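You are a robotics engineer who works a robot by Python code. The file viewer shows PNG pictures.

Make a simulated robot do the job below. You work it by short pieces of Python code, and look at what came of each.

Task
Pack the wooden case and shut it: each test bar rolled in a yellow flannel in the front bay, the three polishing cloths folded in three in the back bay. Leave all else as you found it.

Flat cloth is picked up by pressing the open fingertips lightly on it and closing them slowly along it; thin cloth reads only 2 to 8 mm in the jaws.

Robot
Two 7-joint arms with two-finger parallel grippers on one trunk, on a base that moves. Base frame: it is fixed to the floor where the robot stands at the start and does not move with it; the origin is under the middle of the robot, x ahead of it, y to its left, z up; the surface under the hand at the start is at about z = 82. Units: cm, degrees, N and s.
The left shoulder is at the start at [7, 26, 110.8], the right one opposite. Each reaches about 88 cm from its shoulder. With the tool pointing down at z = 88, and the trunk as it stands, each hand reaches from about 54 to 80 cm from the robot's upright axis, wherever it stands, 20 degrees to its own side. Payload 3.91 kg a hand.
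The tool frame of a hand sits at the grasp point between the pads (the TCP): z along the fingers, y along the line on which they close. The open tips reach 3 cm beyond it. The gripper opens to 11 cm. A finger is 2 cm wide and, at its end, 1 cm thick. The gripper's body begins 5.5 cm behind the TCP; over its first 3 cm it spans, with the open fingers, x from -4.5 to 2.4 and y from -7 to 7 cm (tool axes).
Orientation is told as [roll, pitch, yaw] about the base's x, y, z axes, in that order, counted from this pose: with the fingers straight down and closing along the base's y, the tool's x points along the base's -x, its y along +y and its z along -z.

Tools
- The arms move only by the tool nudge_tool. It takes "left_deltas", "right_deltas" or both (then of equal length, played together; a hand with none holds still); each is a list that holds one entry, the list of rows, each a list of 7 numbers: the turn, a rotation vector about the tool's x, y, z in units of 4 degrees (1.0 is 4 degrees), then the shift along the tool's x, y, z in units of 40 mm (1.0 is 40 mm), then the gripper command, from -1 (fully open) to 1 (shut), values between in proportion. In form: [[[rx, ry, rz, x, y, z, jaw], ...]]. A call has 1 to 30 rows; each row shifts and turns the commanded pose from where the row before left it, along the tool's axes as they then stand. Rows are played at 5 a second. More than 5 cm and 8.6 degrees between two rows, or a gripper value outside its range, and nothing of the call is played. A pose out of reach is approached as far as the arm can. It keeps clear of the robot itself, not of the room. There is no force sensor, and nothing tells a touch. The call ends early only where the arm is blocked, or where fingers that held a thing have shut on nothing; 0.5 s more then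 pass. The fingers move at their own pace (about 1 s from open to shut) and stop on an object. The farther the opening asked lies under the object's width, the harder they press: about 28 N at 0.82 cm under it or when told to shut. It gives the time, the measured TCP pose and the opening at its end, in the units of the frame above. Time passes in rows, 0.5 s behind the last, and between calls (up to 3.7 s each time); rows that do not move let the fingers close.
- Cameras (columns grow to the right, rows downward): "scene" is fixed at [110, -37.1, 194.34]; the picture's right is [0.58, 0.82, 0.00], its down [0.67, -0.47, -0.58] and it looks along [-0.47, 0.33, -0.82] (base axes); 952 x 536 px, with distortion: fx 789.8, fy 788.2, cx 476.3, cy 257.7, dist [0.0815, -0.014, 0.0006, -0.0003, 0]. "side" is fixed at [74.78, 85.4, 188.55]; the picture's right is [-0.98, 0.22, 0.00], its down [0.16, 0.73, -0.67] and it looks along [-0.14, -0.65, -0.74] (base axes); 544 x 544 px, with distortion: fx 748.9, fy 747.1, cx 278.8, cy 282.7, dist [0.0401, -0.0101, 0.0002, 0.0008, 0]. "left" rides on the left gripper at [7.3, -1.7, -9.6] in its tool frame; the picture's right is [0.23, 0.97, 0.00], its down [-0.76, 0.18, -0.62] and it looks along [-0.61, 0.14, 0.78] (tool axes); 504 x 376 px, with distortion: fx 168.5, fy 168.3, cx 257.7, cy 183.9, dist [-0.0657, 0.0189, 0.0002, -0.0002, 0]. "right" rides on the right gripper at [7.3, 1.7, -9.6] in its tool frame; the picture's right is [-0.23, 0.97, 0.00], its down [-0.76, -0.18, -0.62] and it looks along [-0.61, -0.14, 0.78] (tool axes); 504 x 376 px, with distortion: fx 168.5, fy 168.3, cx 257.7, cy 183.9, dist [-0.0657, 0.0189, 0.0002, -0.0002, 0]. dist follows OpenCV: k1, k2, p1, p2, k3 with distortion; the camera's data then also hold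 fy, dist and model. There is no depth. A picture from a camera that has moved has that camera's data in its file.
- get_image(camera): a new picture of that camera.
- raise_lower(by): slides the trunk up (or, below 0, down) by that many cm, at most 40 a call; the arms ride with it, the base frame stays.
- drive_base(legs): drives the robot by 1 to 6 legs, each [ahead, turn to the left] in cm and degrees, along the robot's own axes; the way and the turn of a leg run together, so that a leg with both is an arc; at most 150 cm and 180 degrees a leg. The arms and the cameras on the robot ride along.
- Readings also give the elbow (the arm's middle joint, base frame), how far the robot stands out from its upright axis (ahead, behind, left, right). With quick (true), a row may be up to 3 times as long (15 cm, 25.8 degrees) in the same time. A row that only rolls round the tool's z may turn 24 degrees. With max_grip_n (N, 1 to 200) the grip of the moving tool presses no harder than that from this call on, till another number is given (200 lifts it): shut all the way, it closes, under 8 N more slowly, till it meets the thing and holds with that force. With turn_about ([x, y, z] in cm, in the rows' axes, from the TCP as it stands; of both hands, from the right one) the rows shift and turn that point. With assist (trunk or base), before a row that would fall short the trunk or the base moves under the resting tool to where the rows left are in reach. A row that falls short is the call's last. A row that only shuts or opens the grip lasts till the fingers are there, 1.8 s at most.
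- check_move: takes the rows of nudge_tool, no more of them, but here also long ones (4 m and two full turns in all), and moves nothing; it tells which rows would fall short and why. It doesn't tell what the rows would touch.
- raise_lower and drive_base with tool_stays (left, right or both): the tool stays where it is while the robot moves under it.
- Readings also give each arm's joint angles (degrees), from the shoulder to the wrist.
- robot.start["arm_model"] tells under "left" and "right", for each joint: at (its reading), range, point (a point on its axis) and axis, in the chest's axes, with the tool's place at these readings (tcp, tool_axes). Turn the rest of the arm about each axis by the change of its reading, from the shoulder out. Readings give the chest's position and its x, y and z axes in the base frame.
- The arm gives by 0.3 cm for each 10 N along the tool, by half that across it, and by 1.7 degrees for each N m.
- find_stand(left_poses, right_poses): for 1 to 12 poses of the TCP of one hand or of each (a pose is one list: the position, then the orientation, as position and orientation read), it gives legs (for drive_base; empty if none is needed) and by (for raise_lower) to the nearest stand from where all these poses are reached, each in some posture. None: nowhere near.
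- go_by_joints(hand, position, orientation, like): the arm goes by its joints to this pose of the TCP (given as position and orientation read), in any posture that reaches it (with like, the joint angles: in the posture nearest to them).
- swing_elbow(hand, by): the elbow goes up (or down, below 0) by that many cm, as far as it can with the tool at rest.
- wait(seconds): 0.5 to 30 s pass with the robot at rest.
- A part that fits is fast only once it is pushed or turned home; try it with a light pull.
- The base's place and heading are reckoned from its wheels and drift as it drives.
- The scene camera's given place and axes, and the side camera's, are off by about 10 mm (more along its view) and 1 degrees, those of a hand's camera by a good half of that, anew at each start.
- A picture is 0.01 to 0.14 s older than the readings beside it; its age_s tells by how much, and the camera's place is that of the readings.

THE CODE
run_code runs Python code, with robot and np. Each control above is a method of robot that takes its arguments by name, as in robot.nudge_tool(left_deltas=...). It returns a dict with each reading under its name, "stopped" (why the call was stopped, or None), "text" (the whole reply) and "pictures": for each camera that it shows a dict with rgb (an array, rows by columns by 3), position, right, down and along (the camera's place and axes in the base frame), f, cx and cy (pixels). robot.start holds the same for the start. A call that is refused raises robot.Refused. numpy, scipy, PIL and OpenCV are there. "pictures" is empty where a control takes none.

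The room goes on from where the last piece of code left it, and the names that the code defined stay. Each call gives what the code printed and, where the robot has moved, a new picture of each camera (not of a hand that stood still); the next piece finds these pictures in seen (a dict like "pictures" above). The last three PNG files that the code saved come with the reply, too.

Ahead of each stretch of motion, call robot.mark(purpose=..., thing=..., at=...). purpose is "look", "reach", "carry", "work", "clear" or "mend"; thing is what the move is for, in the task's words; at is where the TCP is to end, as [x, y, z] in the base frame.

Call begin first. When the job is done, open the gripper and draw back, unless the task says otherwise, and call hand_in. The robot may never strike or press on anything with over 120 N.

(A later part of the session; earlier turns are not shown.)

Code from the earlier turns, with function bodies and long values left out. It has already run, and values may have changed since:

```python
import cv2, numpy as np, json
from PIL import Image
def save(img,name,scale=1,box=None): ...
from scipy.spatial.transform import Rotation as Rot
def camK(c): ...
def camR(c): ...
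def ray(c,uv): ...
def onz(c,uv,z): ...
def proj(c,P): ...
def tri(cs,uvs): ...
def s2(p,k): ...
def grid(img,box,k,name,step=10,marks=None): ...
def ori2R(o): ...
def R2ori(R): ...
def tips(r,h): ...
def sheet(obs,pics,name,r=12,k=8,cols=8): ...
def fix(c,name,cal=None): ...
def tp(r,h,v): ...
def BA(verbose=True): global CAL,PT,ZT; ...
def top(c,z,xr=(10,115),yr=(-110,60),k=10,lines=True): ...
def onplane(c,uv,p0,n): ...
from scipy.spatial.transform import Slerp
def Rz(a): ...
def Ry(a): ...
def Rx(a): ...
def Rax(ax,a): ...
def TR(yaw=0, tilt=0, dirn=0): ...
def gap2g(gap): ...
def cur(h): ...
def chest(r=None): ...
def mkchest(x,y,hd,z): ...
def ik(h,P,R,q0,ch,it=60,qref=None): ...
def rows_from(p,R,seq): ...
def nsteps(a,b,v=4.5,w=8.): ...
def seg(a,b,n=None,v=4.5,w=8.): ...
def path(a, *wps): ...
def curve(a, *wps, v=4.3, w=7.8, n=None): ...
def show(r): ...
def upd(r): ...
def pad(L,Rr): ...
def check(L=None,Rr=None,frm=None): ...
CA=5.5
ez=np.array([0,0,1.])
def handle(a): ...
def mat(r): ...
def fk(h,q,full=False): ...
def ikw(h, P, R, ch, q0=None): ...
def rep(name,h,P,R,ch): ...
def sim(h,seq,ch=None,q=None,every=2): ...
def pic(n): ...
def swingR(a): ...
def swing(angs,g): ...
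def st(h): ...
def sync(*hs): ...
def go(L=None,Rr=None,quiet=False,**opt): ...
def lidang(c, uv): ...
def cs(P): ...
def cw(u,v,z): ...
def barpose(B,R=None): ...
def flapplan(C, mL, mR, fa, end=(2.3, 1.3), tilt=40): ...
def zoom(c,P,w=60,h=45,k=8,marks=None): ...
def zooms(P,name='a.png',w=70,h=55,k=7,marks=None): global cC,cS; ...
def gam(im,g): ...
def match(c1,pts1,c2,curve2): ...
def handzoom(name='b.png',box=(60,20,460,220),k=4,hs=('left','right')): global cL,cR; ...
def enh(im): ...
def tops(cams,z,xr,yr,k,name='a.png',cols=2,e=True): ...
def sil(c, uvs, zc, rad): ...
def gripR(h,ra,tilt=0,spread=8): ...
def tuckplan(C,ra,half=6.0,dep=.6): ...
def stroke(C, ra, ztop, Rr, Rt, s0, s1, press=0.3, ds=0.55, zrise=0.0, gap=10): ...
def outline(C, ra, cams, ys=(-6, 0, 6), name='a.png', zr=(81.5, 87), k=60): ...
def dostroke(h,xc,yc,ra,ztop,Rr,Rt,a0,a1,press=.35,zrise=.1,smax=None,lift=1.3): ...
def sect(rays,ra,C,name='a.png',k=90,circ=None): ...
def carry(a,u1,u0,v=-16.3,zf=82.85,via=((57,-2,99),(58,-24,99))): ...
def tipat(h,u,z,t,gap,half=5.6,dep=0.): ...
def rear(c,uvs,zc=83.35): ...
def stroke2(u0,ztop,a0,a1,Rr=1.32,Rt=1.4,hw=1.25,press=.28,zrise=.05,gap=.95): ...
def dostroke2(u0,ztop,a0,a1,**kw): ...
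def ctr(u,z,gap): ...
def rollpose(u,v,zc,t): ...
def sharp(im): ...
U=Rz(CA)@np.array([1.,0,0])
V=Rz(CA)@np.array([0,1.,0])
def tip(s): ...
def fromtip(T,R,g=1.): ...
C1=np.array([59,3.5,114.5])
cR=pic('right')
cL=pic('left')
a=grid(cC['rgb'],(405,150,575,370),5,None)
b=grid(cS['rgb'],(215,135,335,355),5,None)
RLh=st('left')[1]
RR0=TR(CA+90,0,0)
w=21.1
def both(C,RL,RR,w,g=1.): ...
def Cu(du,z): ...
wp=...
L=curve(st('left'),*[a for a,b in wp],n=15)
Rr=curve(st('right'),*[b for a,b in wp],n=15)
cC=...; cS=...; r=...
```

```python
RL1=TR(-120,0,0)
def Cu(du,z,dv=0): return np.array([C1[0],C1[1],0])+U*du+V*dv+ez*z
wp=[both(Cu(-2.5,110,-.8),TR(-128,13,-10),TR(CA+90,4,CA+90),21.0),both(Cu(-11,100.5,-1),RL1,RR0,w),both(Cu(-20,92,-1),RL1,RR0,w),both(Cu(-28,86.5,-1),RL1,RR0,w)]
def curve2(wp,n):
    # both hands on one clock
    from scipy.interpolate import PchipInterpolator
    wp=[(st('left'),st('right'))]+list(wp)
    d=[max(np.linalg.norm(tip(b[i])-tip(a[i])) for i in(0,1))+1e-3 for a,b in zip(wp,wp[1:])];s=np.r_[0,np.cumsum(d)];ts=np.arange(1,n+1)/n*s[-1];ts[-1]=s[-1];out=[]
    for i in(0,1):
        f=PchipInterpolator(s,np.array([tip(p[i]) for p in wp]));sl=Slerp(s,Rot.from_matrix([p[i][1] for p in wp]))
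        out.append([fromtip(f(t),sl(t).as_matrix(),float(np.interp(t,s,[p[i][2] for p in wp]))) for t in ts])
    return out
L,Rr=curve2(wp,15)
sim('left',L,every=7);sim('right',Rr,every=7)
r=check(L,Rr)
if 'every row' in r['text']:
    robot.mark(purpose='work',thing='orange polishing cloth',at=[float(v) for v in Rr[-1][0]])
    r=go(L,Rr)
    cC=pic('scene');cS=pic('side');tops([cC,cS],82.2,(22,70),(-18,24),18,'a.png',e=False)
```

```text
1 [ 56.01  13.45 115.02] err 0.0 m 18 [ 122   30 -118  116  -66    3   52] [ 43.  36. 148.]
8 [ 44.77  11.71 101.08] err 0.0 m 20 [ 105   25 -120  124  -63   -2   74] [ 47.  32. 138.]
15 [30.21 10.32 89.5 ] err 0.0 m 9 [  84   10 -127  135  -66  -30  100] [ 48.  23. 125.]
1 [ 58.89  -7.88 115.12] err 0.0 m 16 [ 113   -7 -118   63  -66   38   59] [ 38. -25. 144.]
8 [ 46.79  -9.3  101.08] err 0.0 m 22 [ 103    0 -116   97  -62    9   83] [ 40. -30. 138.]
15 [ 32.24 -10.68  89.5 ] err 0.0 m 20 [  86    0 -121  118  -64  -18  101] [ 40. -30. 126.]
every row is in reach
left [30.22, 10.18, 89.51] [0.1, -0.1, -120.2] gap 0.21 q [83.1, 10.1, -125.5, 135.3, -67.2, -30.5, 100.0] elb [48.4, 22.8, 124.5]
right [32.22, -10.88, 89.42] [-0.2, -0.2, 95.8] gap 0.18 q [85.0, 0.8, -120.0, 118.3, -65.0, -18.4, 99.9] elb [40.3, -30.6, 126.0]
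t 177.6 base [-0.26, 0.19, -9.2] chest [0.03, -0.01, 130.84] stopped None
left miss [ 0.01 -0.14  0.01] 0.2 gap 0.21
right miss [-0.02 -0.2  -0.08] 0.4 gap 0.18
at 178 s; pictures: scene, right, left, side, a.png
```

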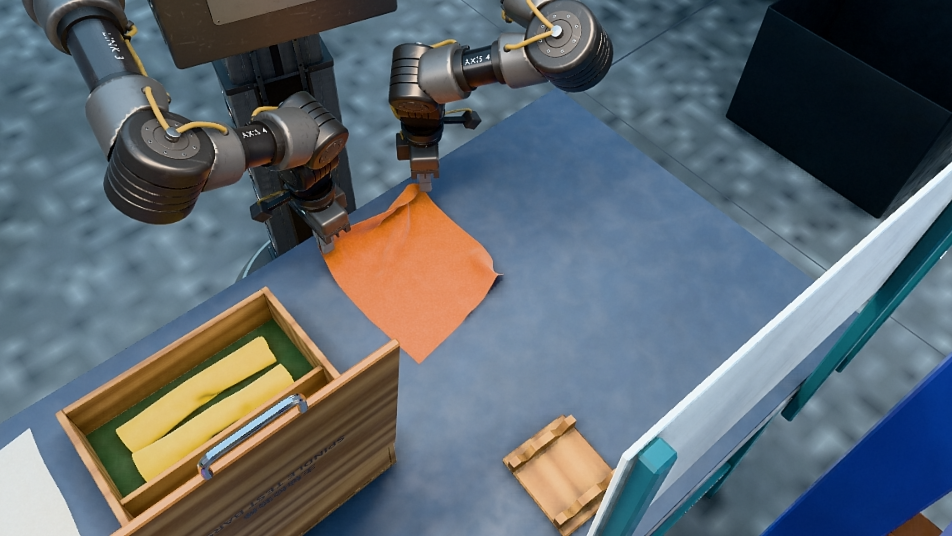

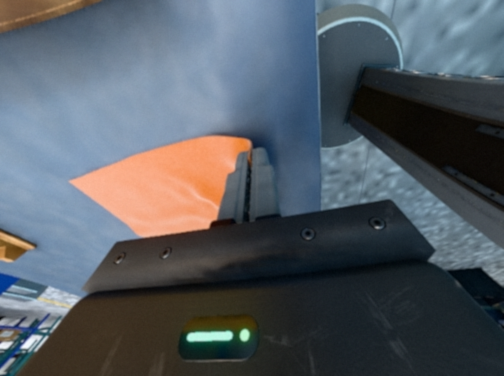

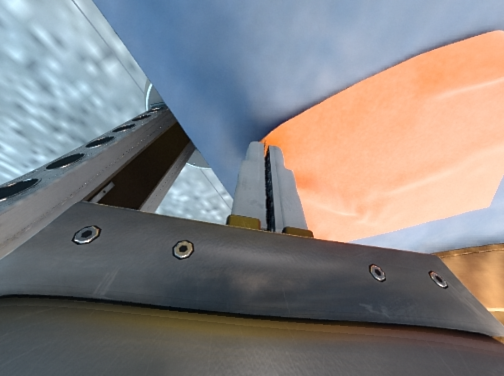

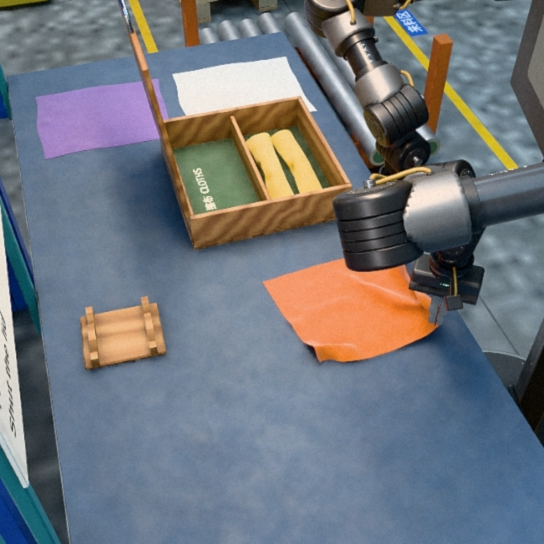

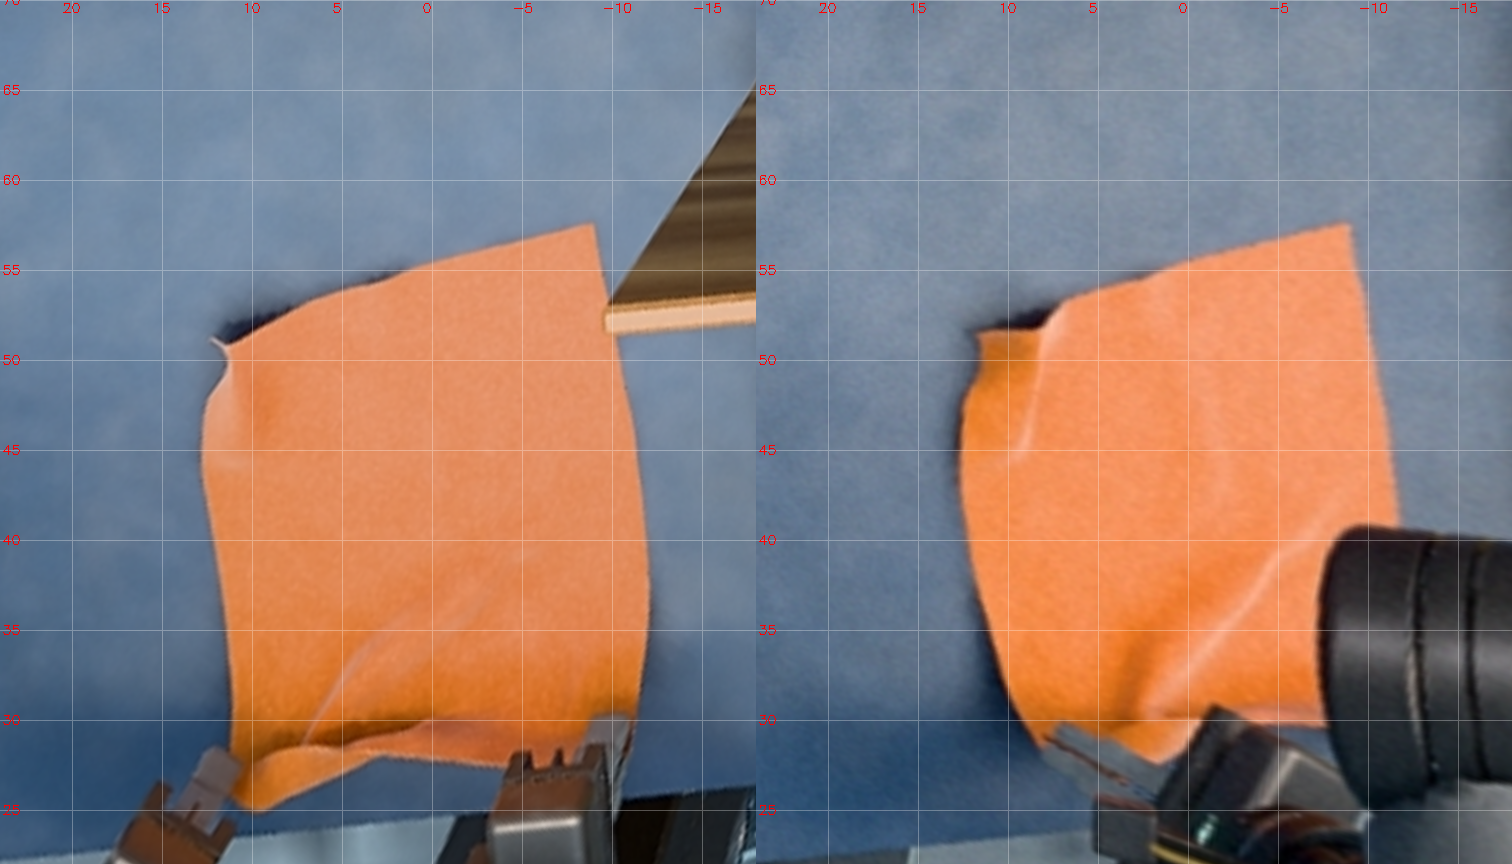

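```python
zooms([50,9,83],'a.png',w=36,h=36,k=11)
handzoom('b.png',box=(40,10,504,260),k=3)
```

```text
at 178 s; pictures: a.png, b.png
```

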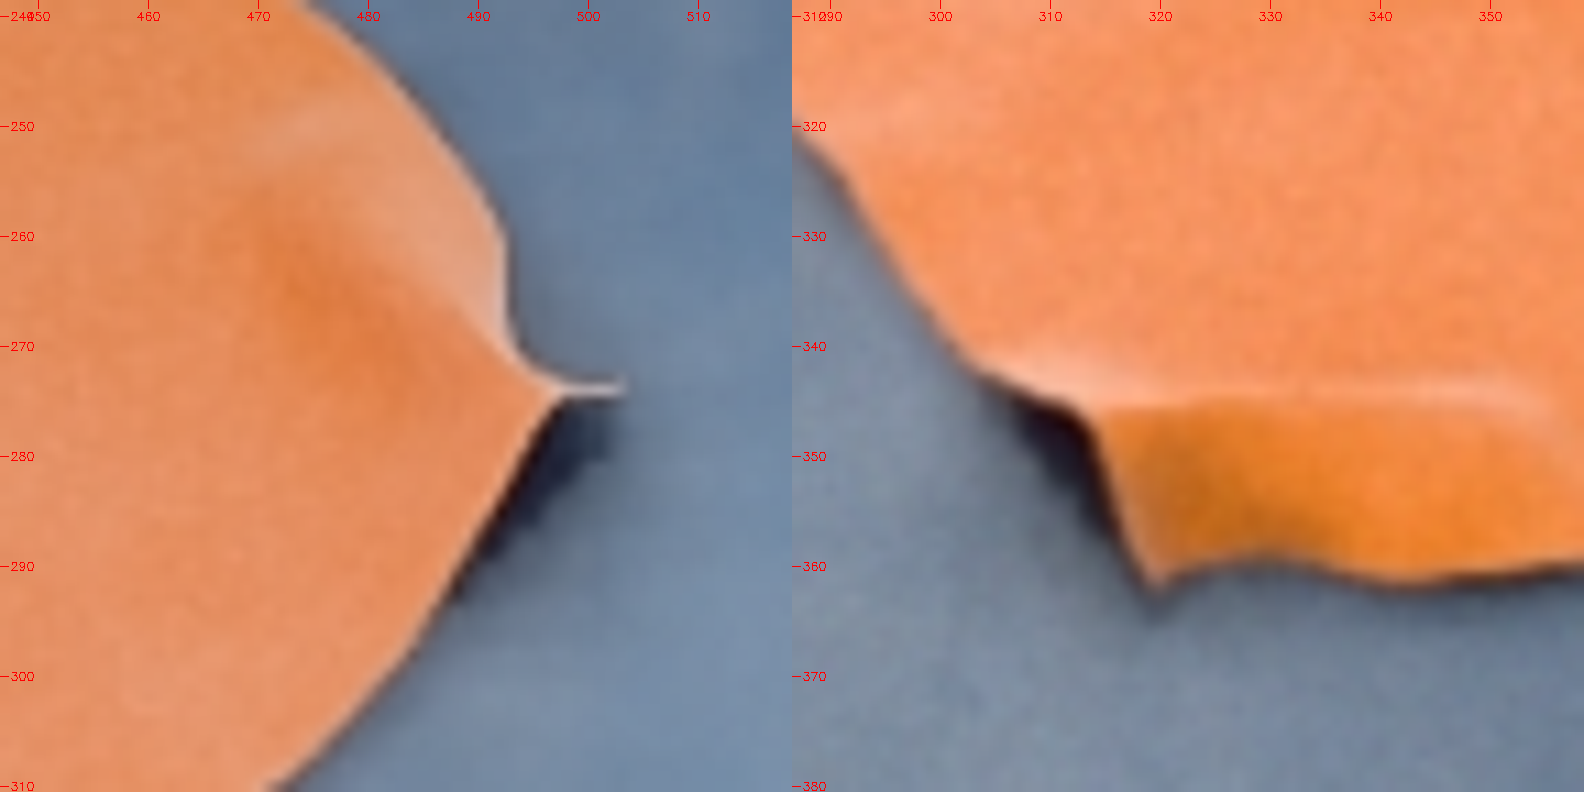

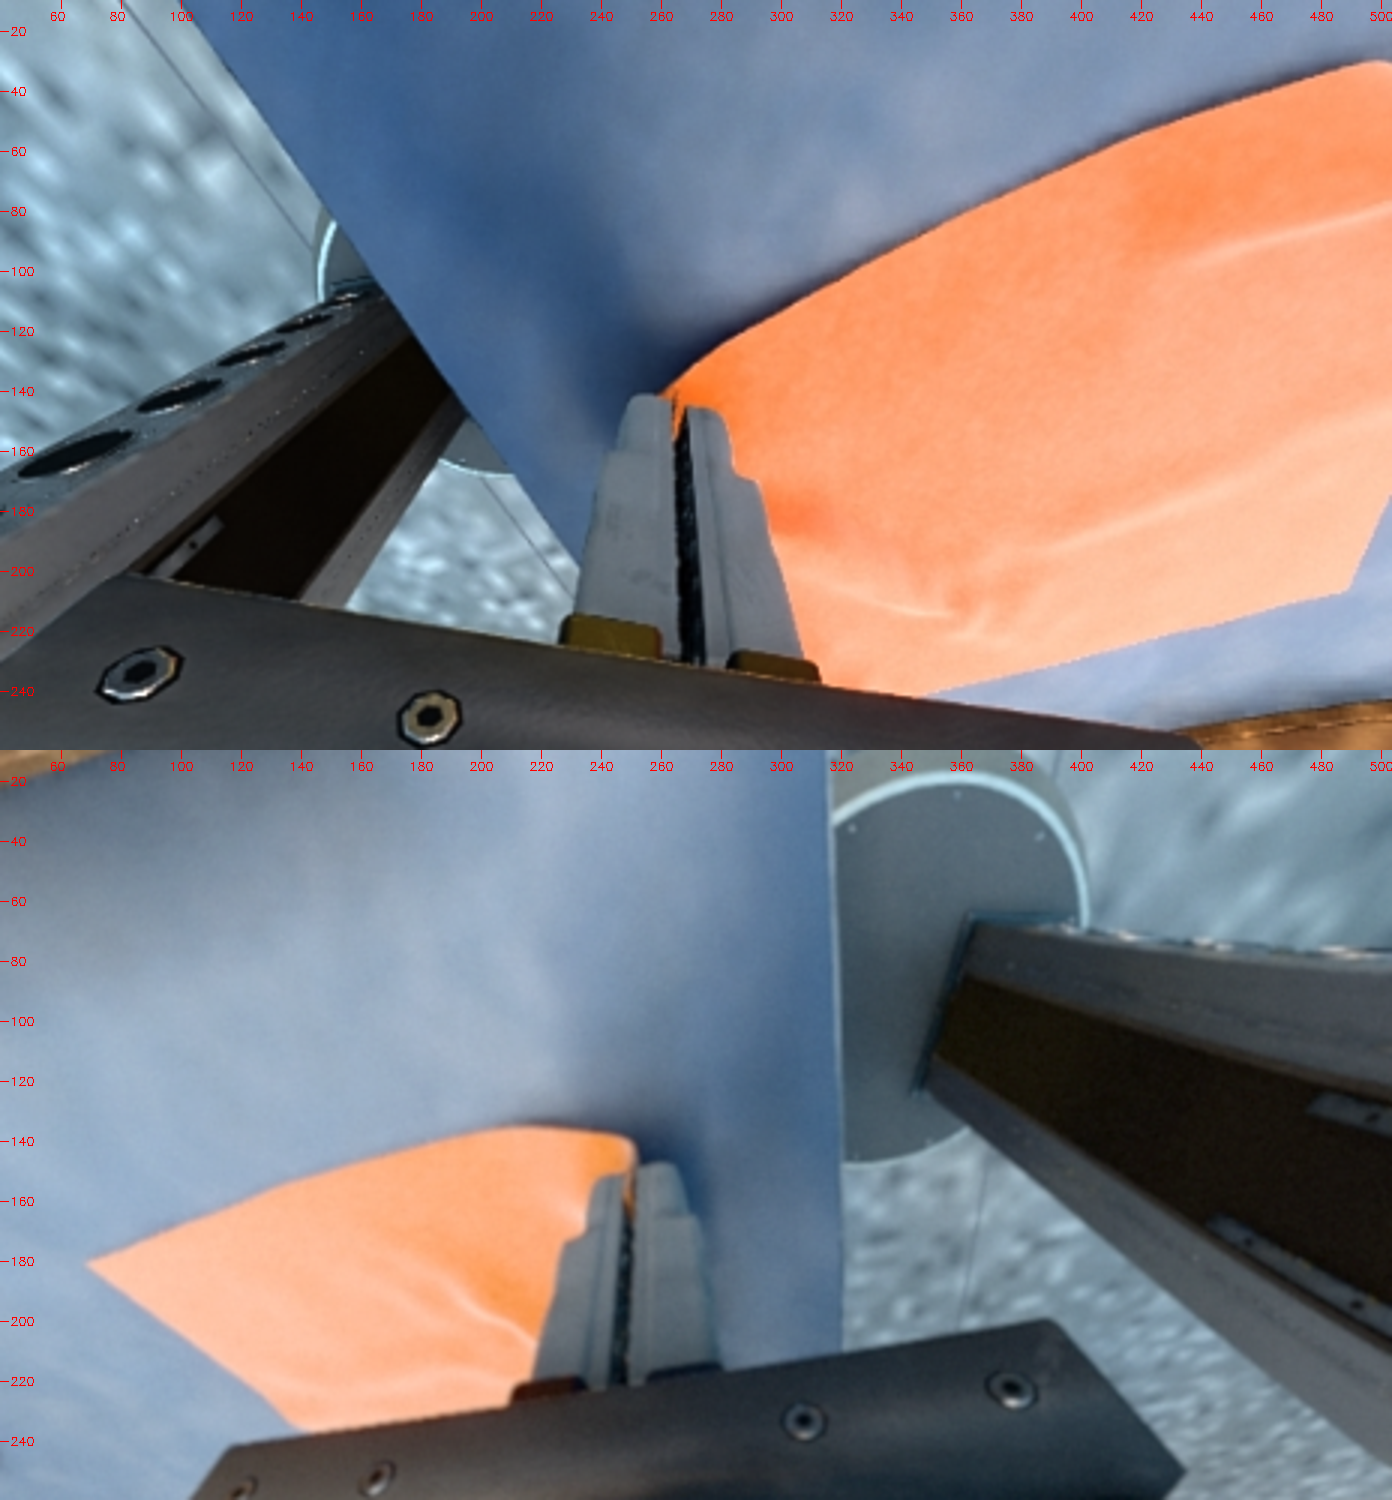

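```python
print('hang BL',tri([cC,cS],[(522.5,266.5),(298,349)]),'BR',tri([cC,cS],[(434,358.5),(237.5,258)]))
print('FL',tri([cC,cS],[(503,274),(319.5,362)]),'ridge',tri([cC,cS],[(497,274),(314,346)]))
a=grid(cC['rgb'],(310,165,515,370),4,None);b=grid(cS['rgb'],(250,200,455,405),4,None)
Image.fromarray(np.hstack([a,b])).save('a.png')
def outline(c,seedP,col):
    im=c['rgb'].astype(int);m=col(im).astype('u1');n,lab=cv2.connectedComponents(m);u,v=proj(c,seedP)[0].astype(int);m=(lab==lab[v,u]).astype('u1')
    return max(cv2.findContours(m,0,1)[0],key=len)[:,0,:]
org=lambda im:(im[...,0]-im[...,2]>45)
print('left edge');match(cC,[(490,257),(480,244),(465,231),(450,217),(440,206),(432,197),(427,192)],cL,[(500,31),(480,34),(420,53),(360,81),(320,101),(285,123),(268,135),(261,141)])
print('right edge');match(cC,[(400,346),(380,328),(360,310),(345,295),(335,280),(328,266),(323,256)],cR,[(69,181),(130,157),(180,142),(210,135),(235,136),(249,140),(251,150)])
```

```text
hang BL (array([55.5 , 12.93, 88.72]), array([0.22, 0.22])) BR (array([61.99, -8.54, 90.  ]), array([0.13, 0.13]))
FL (array([51.52, 12.09, 82.64]), array([0.04, 0.04])) ridge (array([52.15, 10.23, 84.97]), array([0.02, 0.02]))
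left edge
(490, 257) [([46.6, 12.9, 81.3], np.float64(0.01))]
(480, 244) [([43.4, 13.0, 81.6], np.float64(0.01))]
(465, 231) [([39.6, 12.4, 81.7], np.float64(0.01))]
(450, 217) [([35.7, 11.7, 82.1], np.float64(0.04))]
(440, 206) [([33.2, 11.3, 83.1], np.float64(0.03))]
(432, 197) [([31.2, 10.9, 83.9], np.float64(0.02))]
(427, 192) [([30.2, 10.6, 84.4], np.float64(0.09))]
right edge
(400, 346) [([52.8, -9.5, 81.4], np.float64(0.0))]
(380, 328) [([48.2, -10.5, 81.6], np.float64(0.01)), ([47.1, -10.0, 79.5], np.float64(0.02)), ([46.7, -9.8, 78.8], np.float64(0.02)), ([46.3, -9.6, 78.0], np.float64(0.02)), ([45.9, -9.5, 77.3], np.float64(0.02)), ([45.4, -9.3, 76.4], np.float64(0.02))]
(360, 310) []
(345, 295) []
(335, 280) [([41.8, -13.9, 90.8], np.float64(0.0)), ([39.8, -13.4, 87.7], np.float64(0.11)), ([39.6, -13.3, 87.3], np.float64(0.11)), ([39.3, -13.2, 86.9], np.float64(0.11)), ([39.1, -13.1, 86.5], np.float64(0.11)), ([38.8, -13.0, 86.1], np.float64(0.11)), ([36.3, -12.1, 82.5], np.float64(0.01))]
(328, 266) [([33.6, -11.8, 83.2], np.float64(0.0))]
(323, 256) [([32.4, -11.9, 84.8], np.float64(0.0))]
at 178 s; pictures: a.png
```

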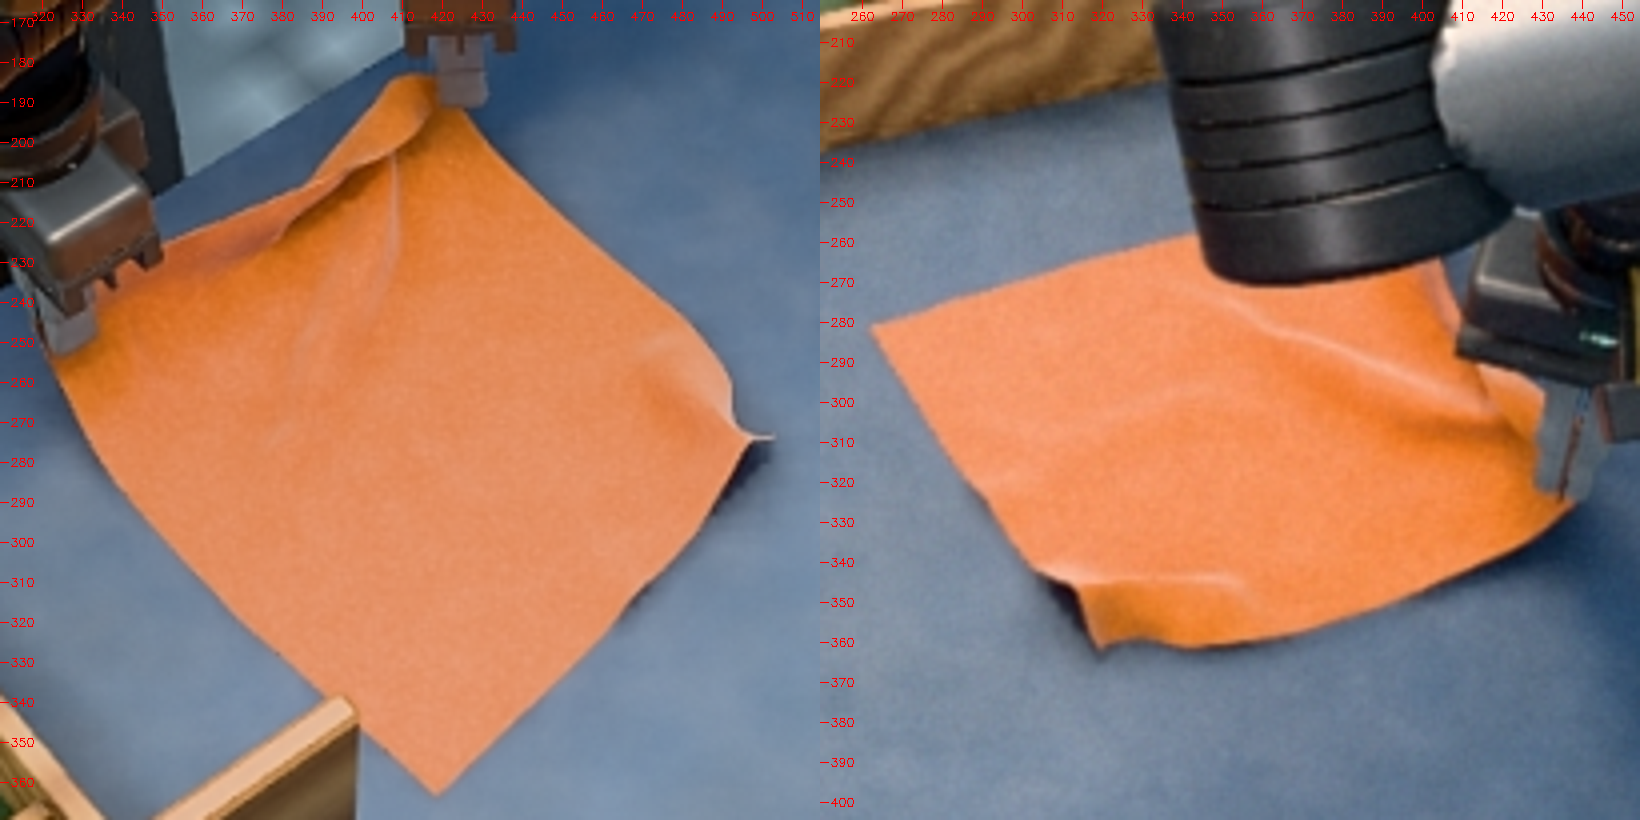

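```python
tr=tip(st('right'))
Rr=path(st('right'),fromtip(tr+[-3.4,-.25,-.9],RR0)+(3,))
r=go(None,Rr,quiet=True)
cC=pic('scene');cS=pic('side');tops([cC,cS],82.2,(22,62),(-18,20),20,'a.png',e=False)
```

```text
right miss [-0.02 -0.24 -0.14] 0.4 gap 0.18
at 179 s; pictures: scene, right, side, a.png
```

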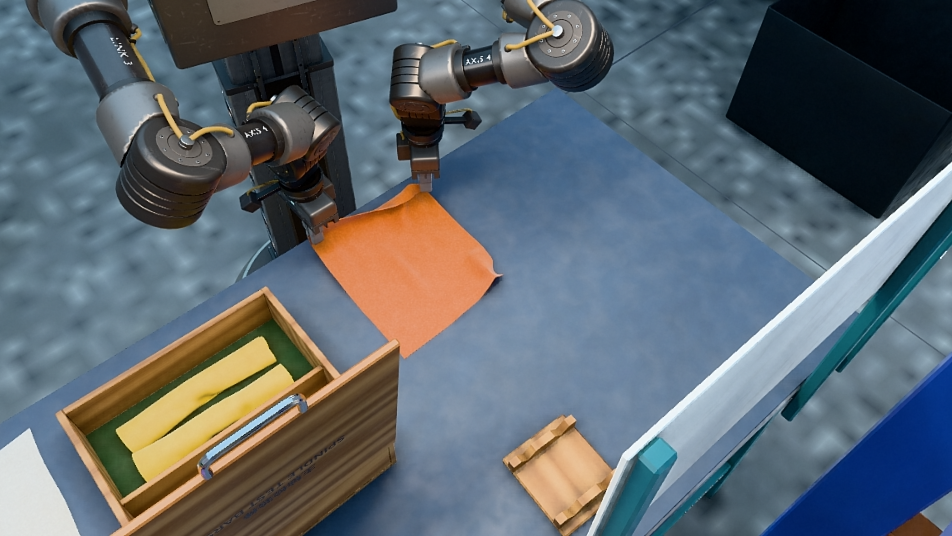

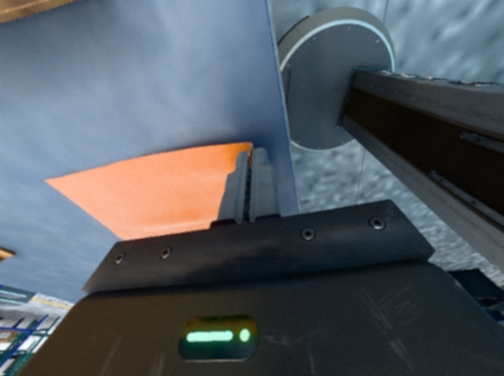

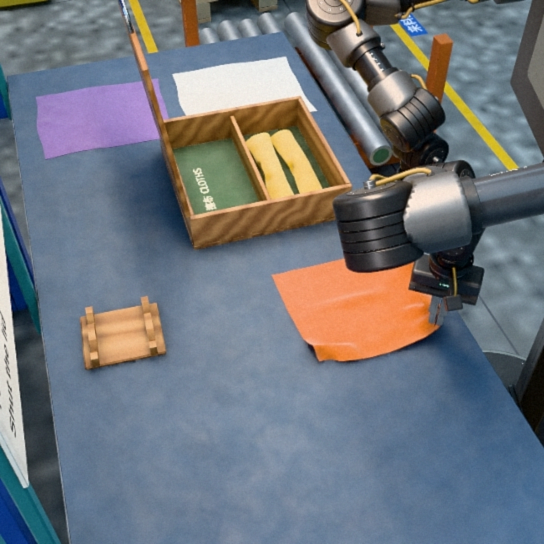

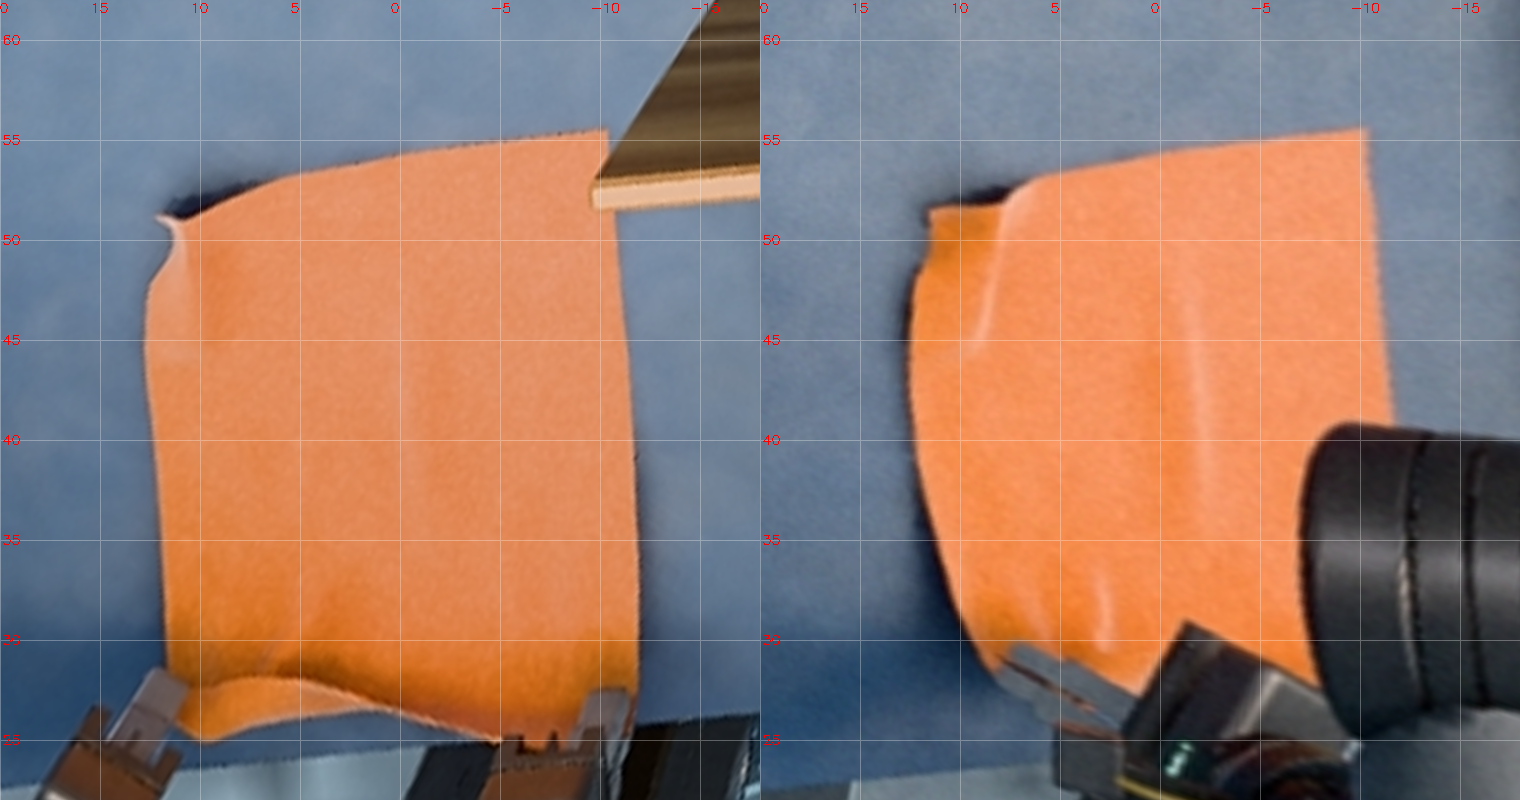

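```python
def arcwp(a,b,hs,fs):
    return [np.r_[(a+(b-a)*f)[:2],82+h] for f,h in zip(fs,hs)]
tl,tr=tip(st('left')),tip(st('right'))
eL=np.array([40.5,11.3,0]);eR=np.array([42.4,-9.95,0]);fs=[.17,.45,.75,.93,1]
wl=arcwp(tl,eL,[5.4,6.0,4.5,2.3,1.0],fs);wr=arcwp(tr,eR,[5.4,6.6,5.0,2.5,1.0],fs)
wp=[(fromtip(a,TR(-120-8*f,10*f,52)),fromtip(b,TR(CA+90,20*f,CA+180))) for a,b,f in zip(wl,wr,fs)]
L,Rr=curve2(wp,9)
sim('left',L,every=4);sim('right',Rr,every=4)
r=check(L,Rr)
if 'every row' in r['text']:
    robot.mark(purpose='work',thing='orange polishing cloth',at=[float(v) for v in Rr[-1][0]])
    r=go(L,Rr,quiet=True)
    cC=pic('scene');cS=pic('side');tops([cC,cS],82.5,(22,62),(-18,20),20,'a.png',e=False)
    handzoom('b.png',box=(60,20,460,240),k=3)
```

```text
1 [31.24 10.38 90.13] err 0.0 m 9 [  86   10 -127  135  -66  -29   99] [ 49.  23. 126.]
5 [36.32 10.67 90.44] err 0.0 m 16 [  89   11 -127  128  -66  -23   89] [ 49.  23. 128.]
9 [40.18 10.89 85.95] err 0.0 m 17 [  83   11 -127  116  -67  -25   75] [ 48.  24. 125.]
1 [ 30.35 -10.82  89.85] err 0.0 m 19 [  85    0 -120  121  -65  -17  103] [ 40. -30. 126.]
5 [ 37.78 -10.27  90.96] err 0.0 m 21 [  88    0 -118  100  -63    6   84] [ 41. -30. 128.]
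9 [43.42 -9.85 85.82] err 0.0 m 16 [  81   -7 -123   69  -66   21   64] [ 40. -25. 124.]
every row is in reach
left miss [ 0.   -0.19  0.08] 0.2 gap 0.21
right miss [-0.01 -0.15  0.  ] 0.4 gap 0.18
at 182 s; pictures: scene, right, left, side, a.png, b.png
```

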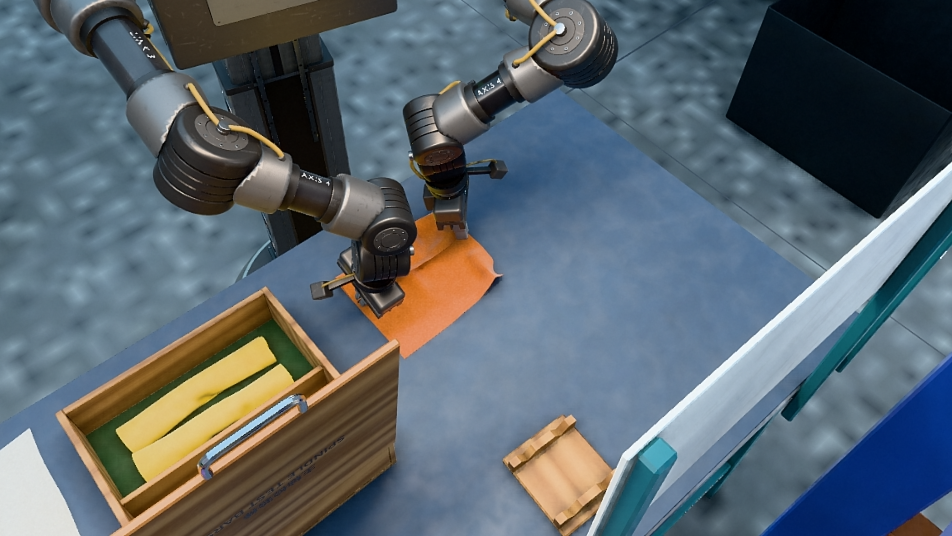

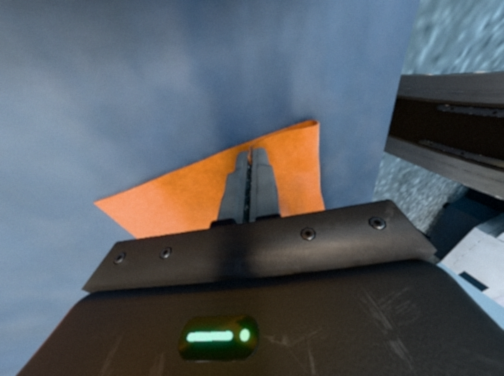

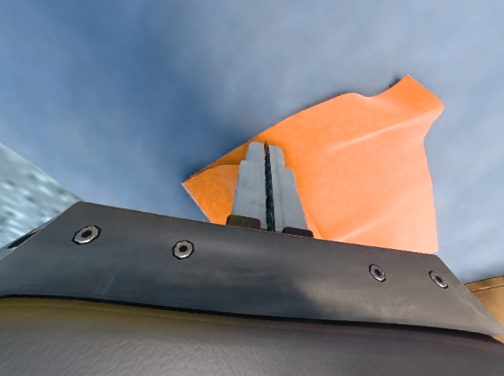

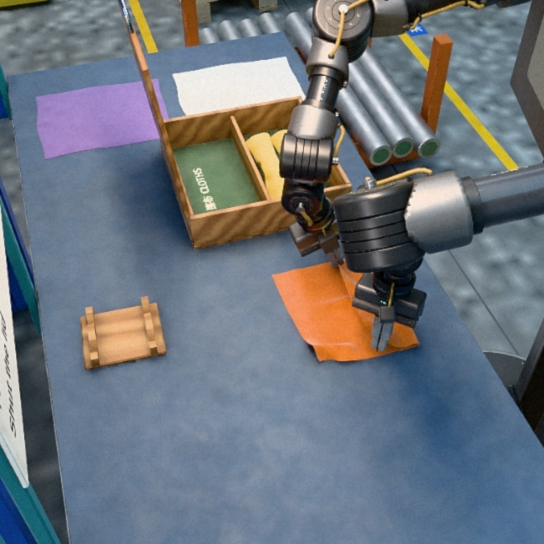

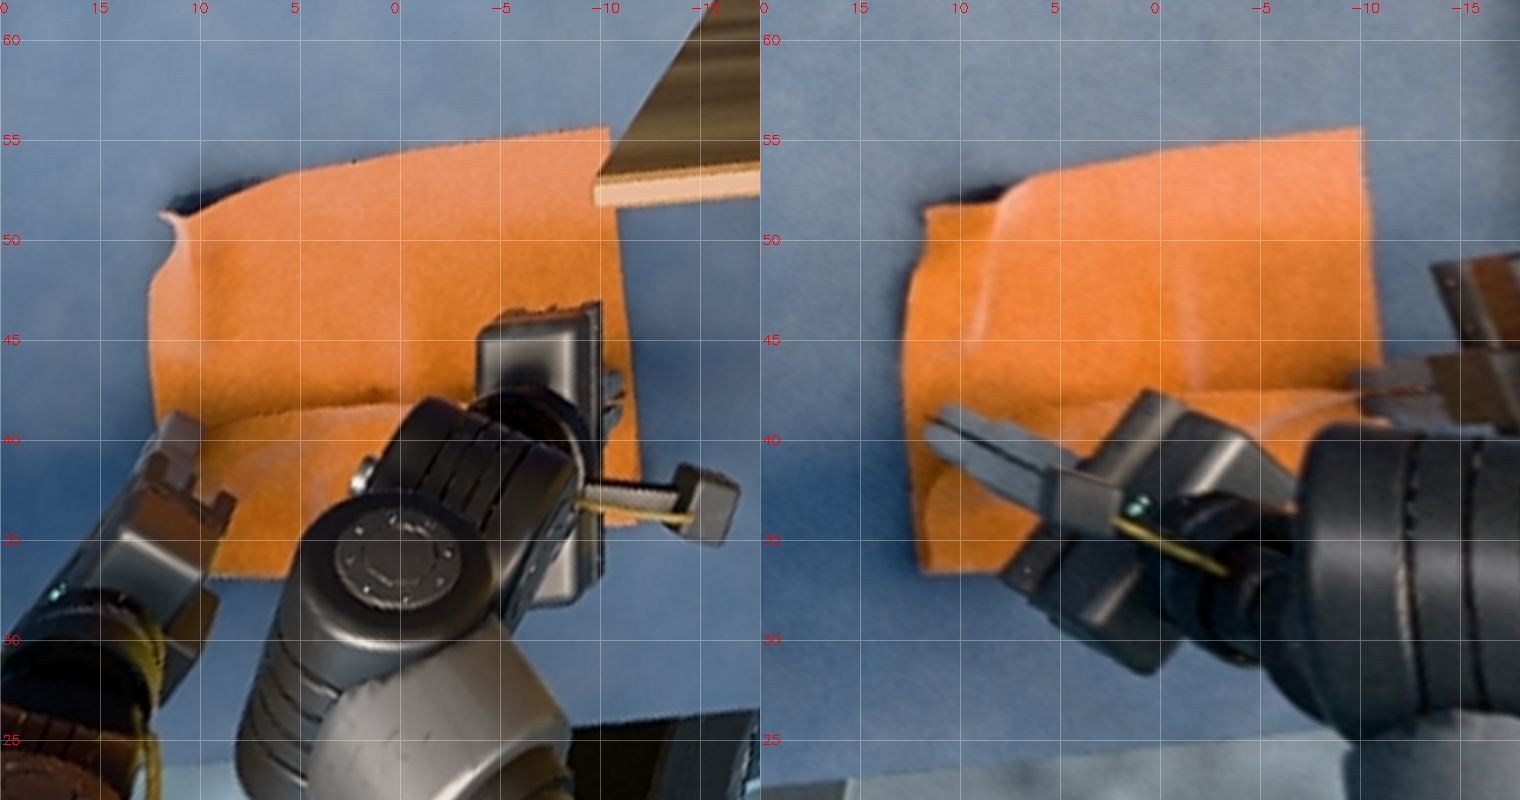

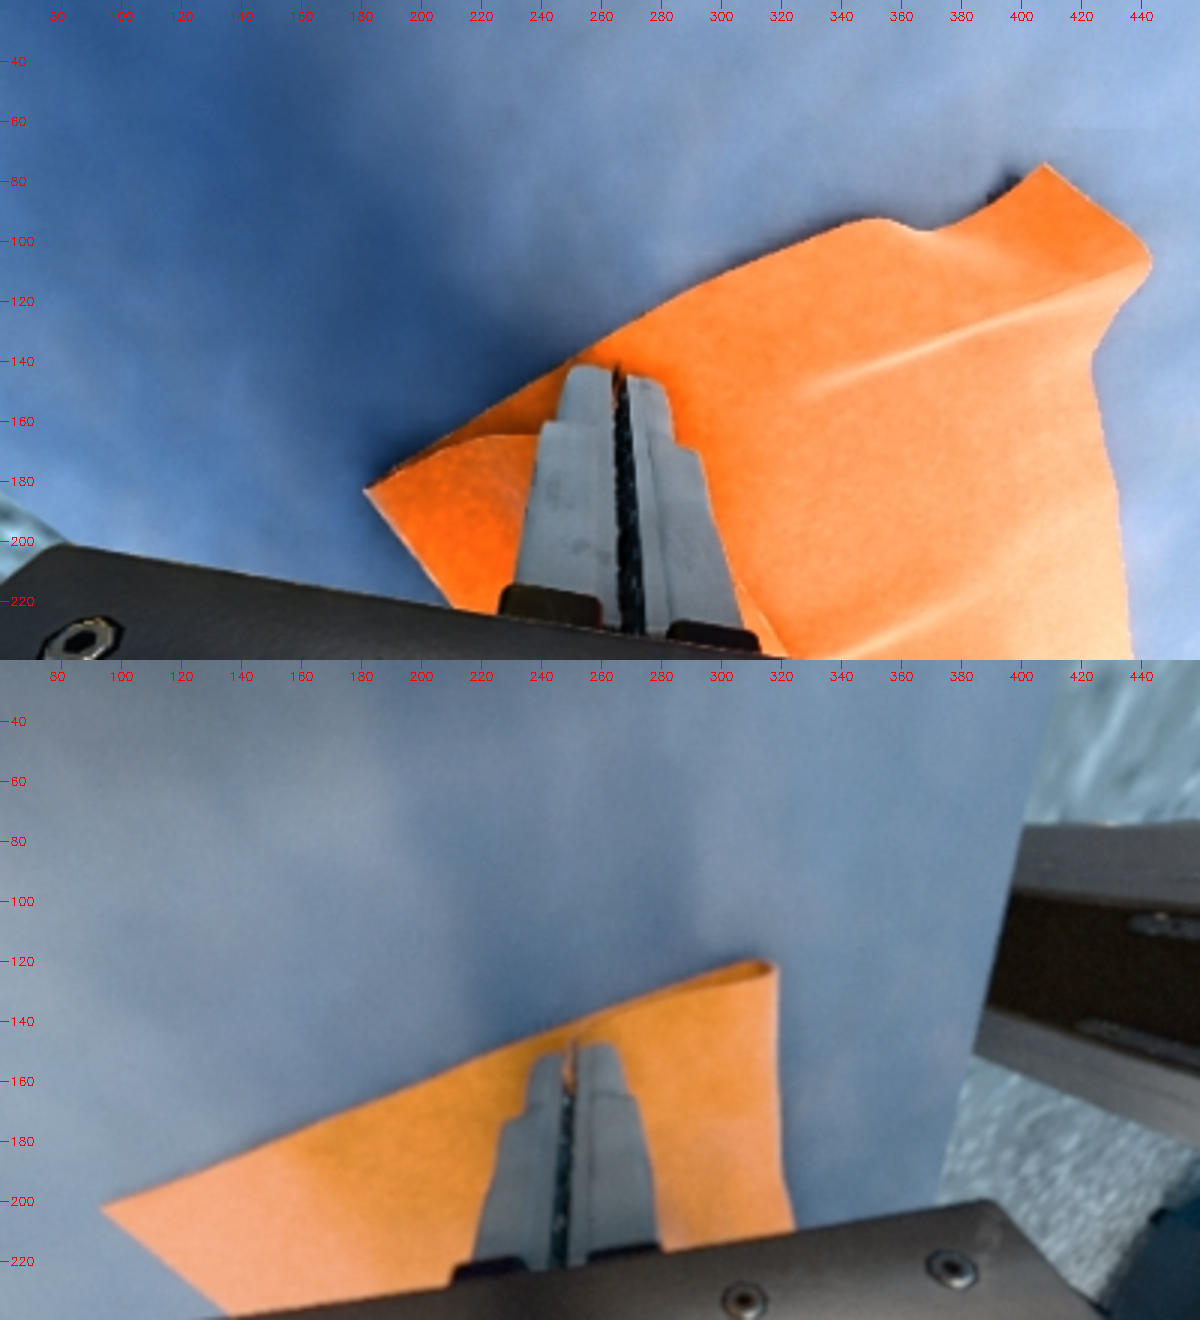

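```python
tl,tr=tip(st('left')),tip(st('right'));RLc,RRc=st('left')[1],st('right')[1]
g=gap2g(2.7);RL0=TR(CA-90+2,0,0);RR1=TR(CA+90,0,0)
L=path(st('left'),fromtip(tl+[0,0,-.35],RLc,gap2g(1.4))+(1,),fromtip(tl+[.1,.1,-.35],RLc,gap2g(3.0))+(2,))
Rr=path(st('right'),fromtip(tr+[0,0,-.1],RRc,gap2g(1.4))+(1,),fromtip(tr+[.6,0,0],RRc,g)+(2,))
L+=curve(L[-1],fromtip(tl+[1.2,.6,1.2],TR(-122,8,52),g),fromtip([45.5,12,87],TR(-100,2,52),g),fromtip([49.5,12,87],RL0,g),n=6)
Rr+=curve(Rr[-1],fromtip(tr+[3,.2,.5],TR(CA+90,14,CA+180),g),fromtip([50,-9.5,85.5],TR(CA+90,4,CA+180),g),fromtip([53.6,-9.3,85.5],RR1,g),n=6)
sim('left',L,every=4);sim('right',Rr,every=4)
r=check(L,Rr)
if 'every row' in r['text']:
    robot.mark(purpose='reach',thing='orange polishing cloth',at=[53.6,-9.3,85])
    r=go(L,Rr,quiet=True)
    cC=pic('scene');cS=pic('side');cL=pic('left');cR=pic('right');tops([cC,cS,cL,cR],82.3,(27,60),(-18,20),20,'a.png',e=False)
    handzoom('b.png',box=(60,20,460,240),k=3)
```

```text
1 [40.18 10.89 85.6 ] err 0.0 m 17 [  83   12 -127  115  -67  -25   75] [ 48.  24. 124.]
5 [43.02 11.78 88.77] err 0.0 m 19 [  87   19 -123  116  -65  -19   80] [ 48.  29. 127.]
9 [49.5 12.  90. ] err 0.0 m 21 [  87   26 -117  104  -63   -9   93] [ 48.  33. 127.]
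1 [43.42 -9.85 85.72] err 0.0 m 16 [  81   -7 -123   69  -66   21   63] [ 40. -25. 124.]
5 [46.64 -9.65 86.65] err 0.0 m 17 [  82   -6 -120   69  -66   14   63] [ 40. -26. 124.]
9 [53.6 -9.3 88.5] err 0.0 m 17 [  83   -6 -116   64  -64    5   58] [ 40. -26. 125.]
every row is in reach
left miss [ 0.03 -0.06 -0.02] 0.2 gap 2.73
right miss [ 0.06 -0.24 -0.1 ] 0.2 gap 2.65
at 184 s; pictures: scene, right, left, side, a.png, b.png
```

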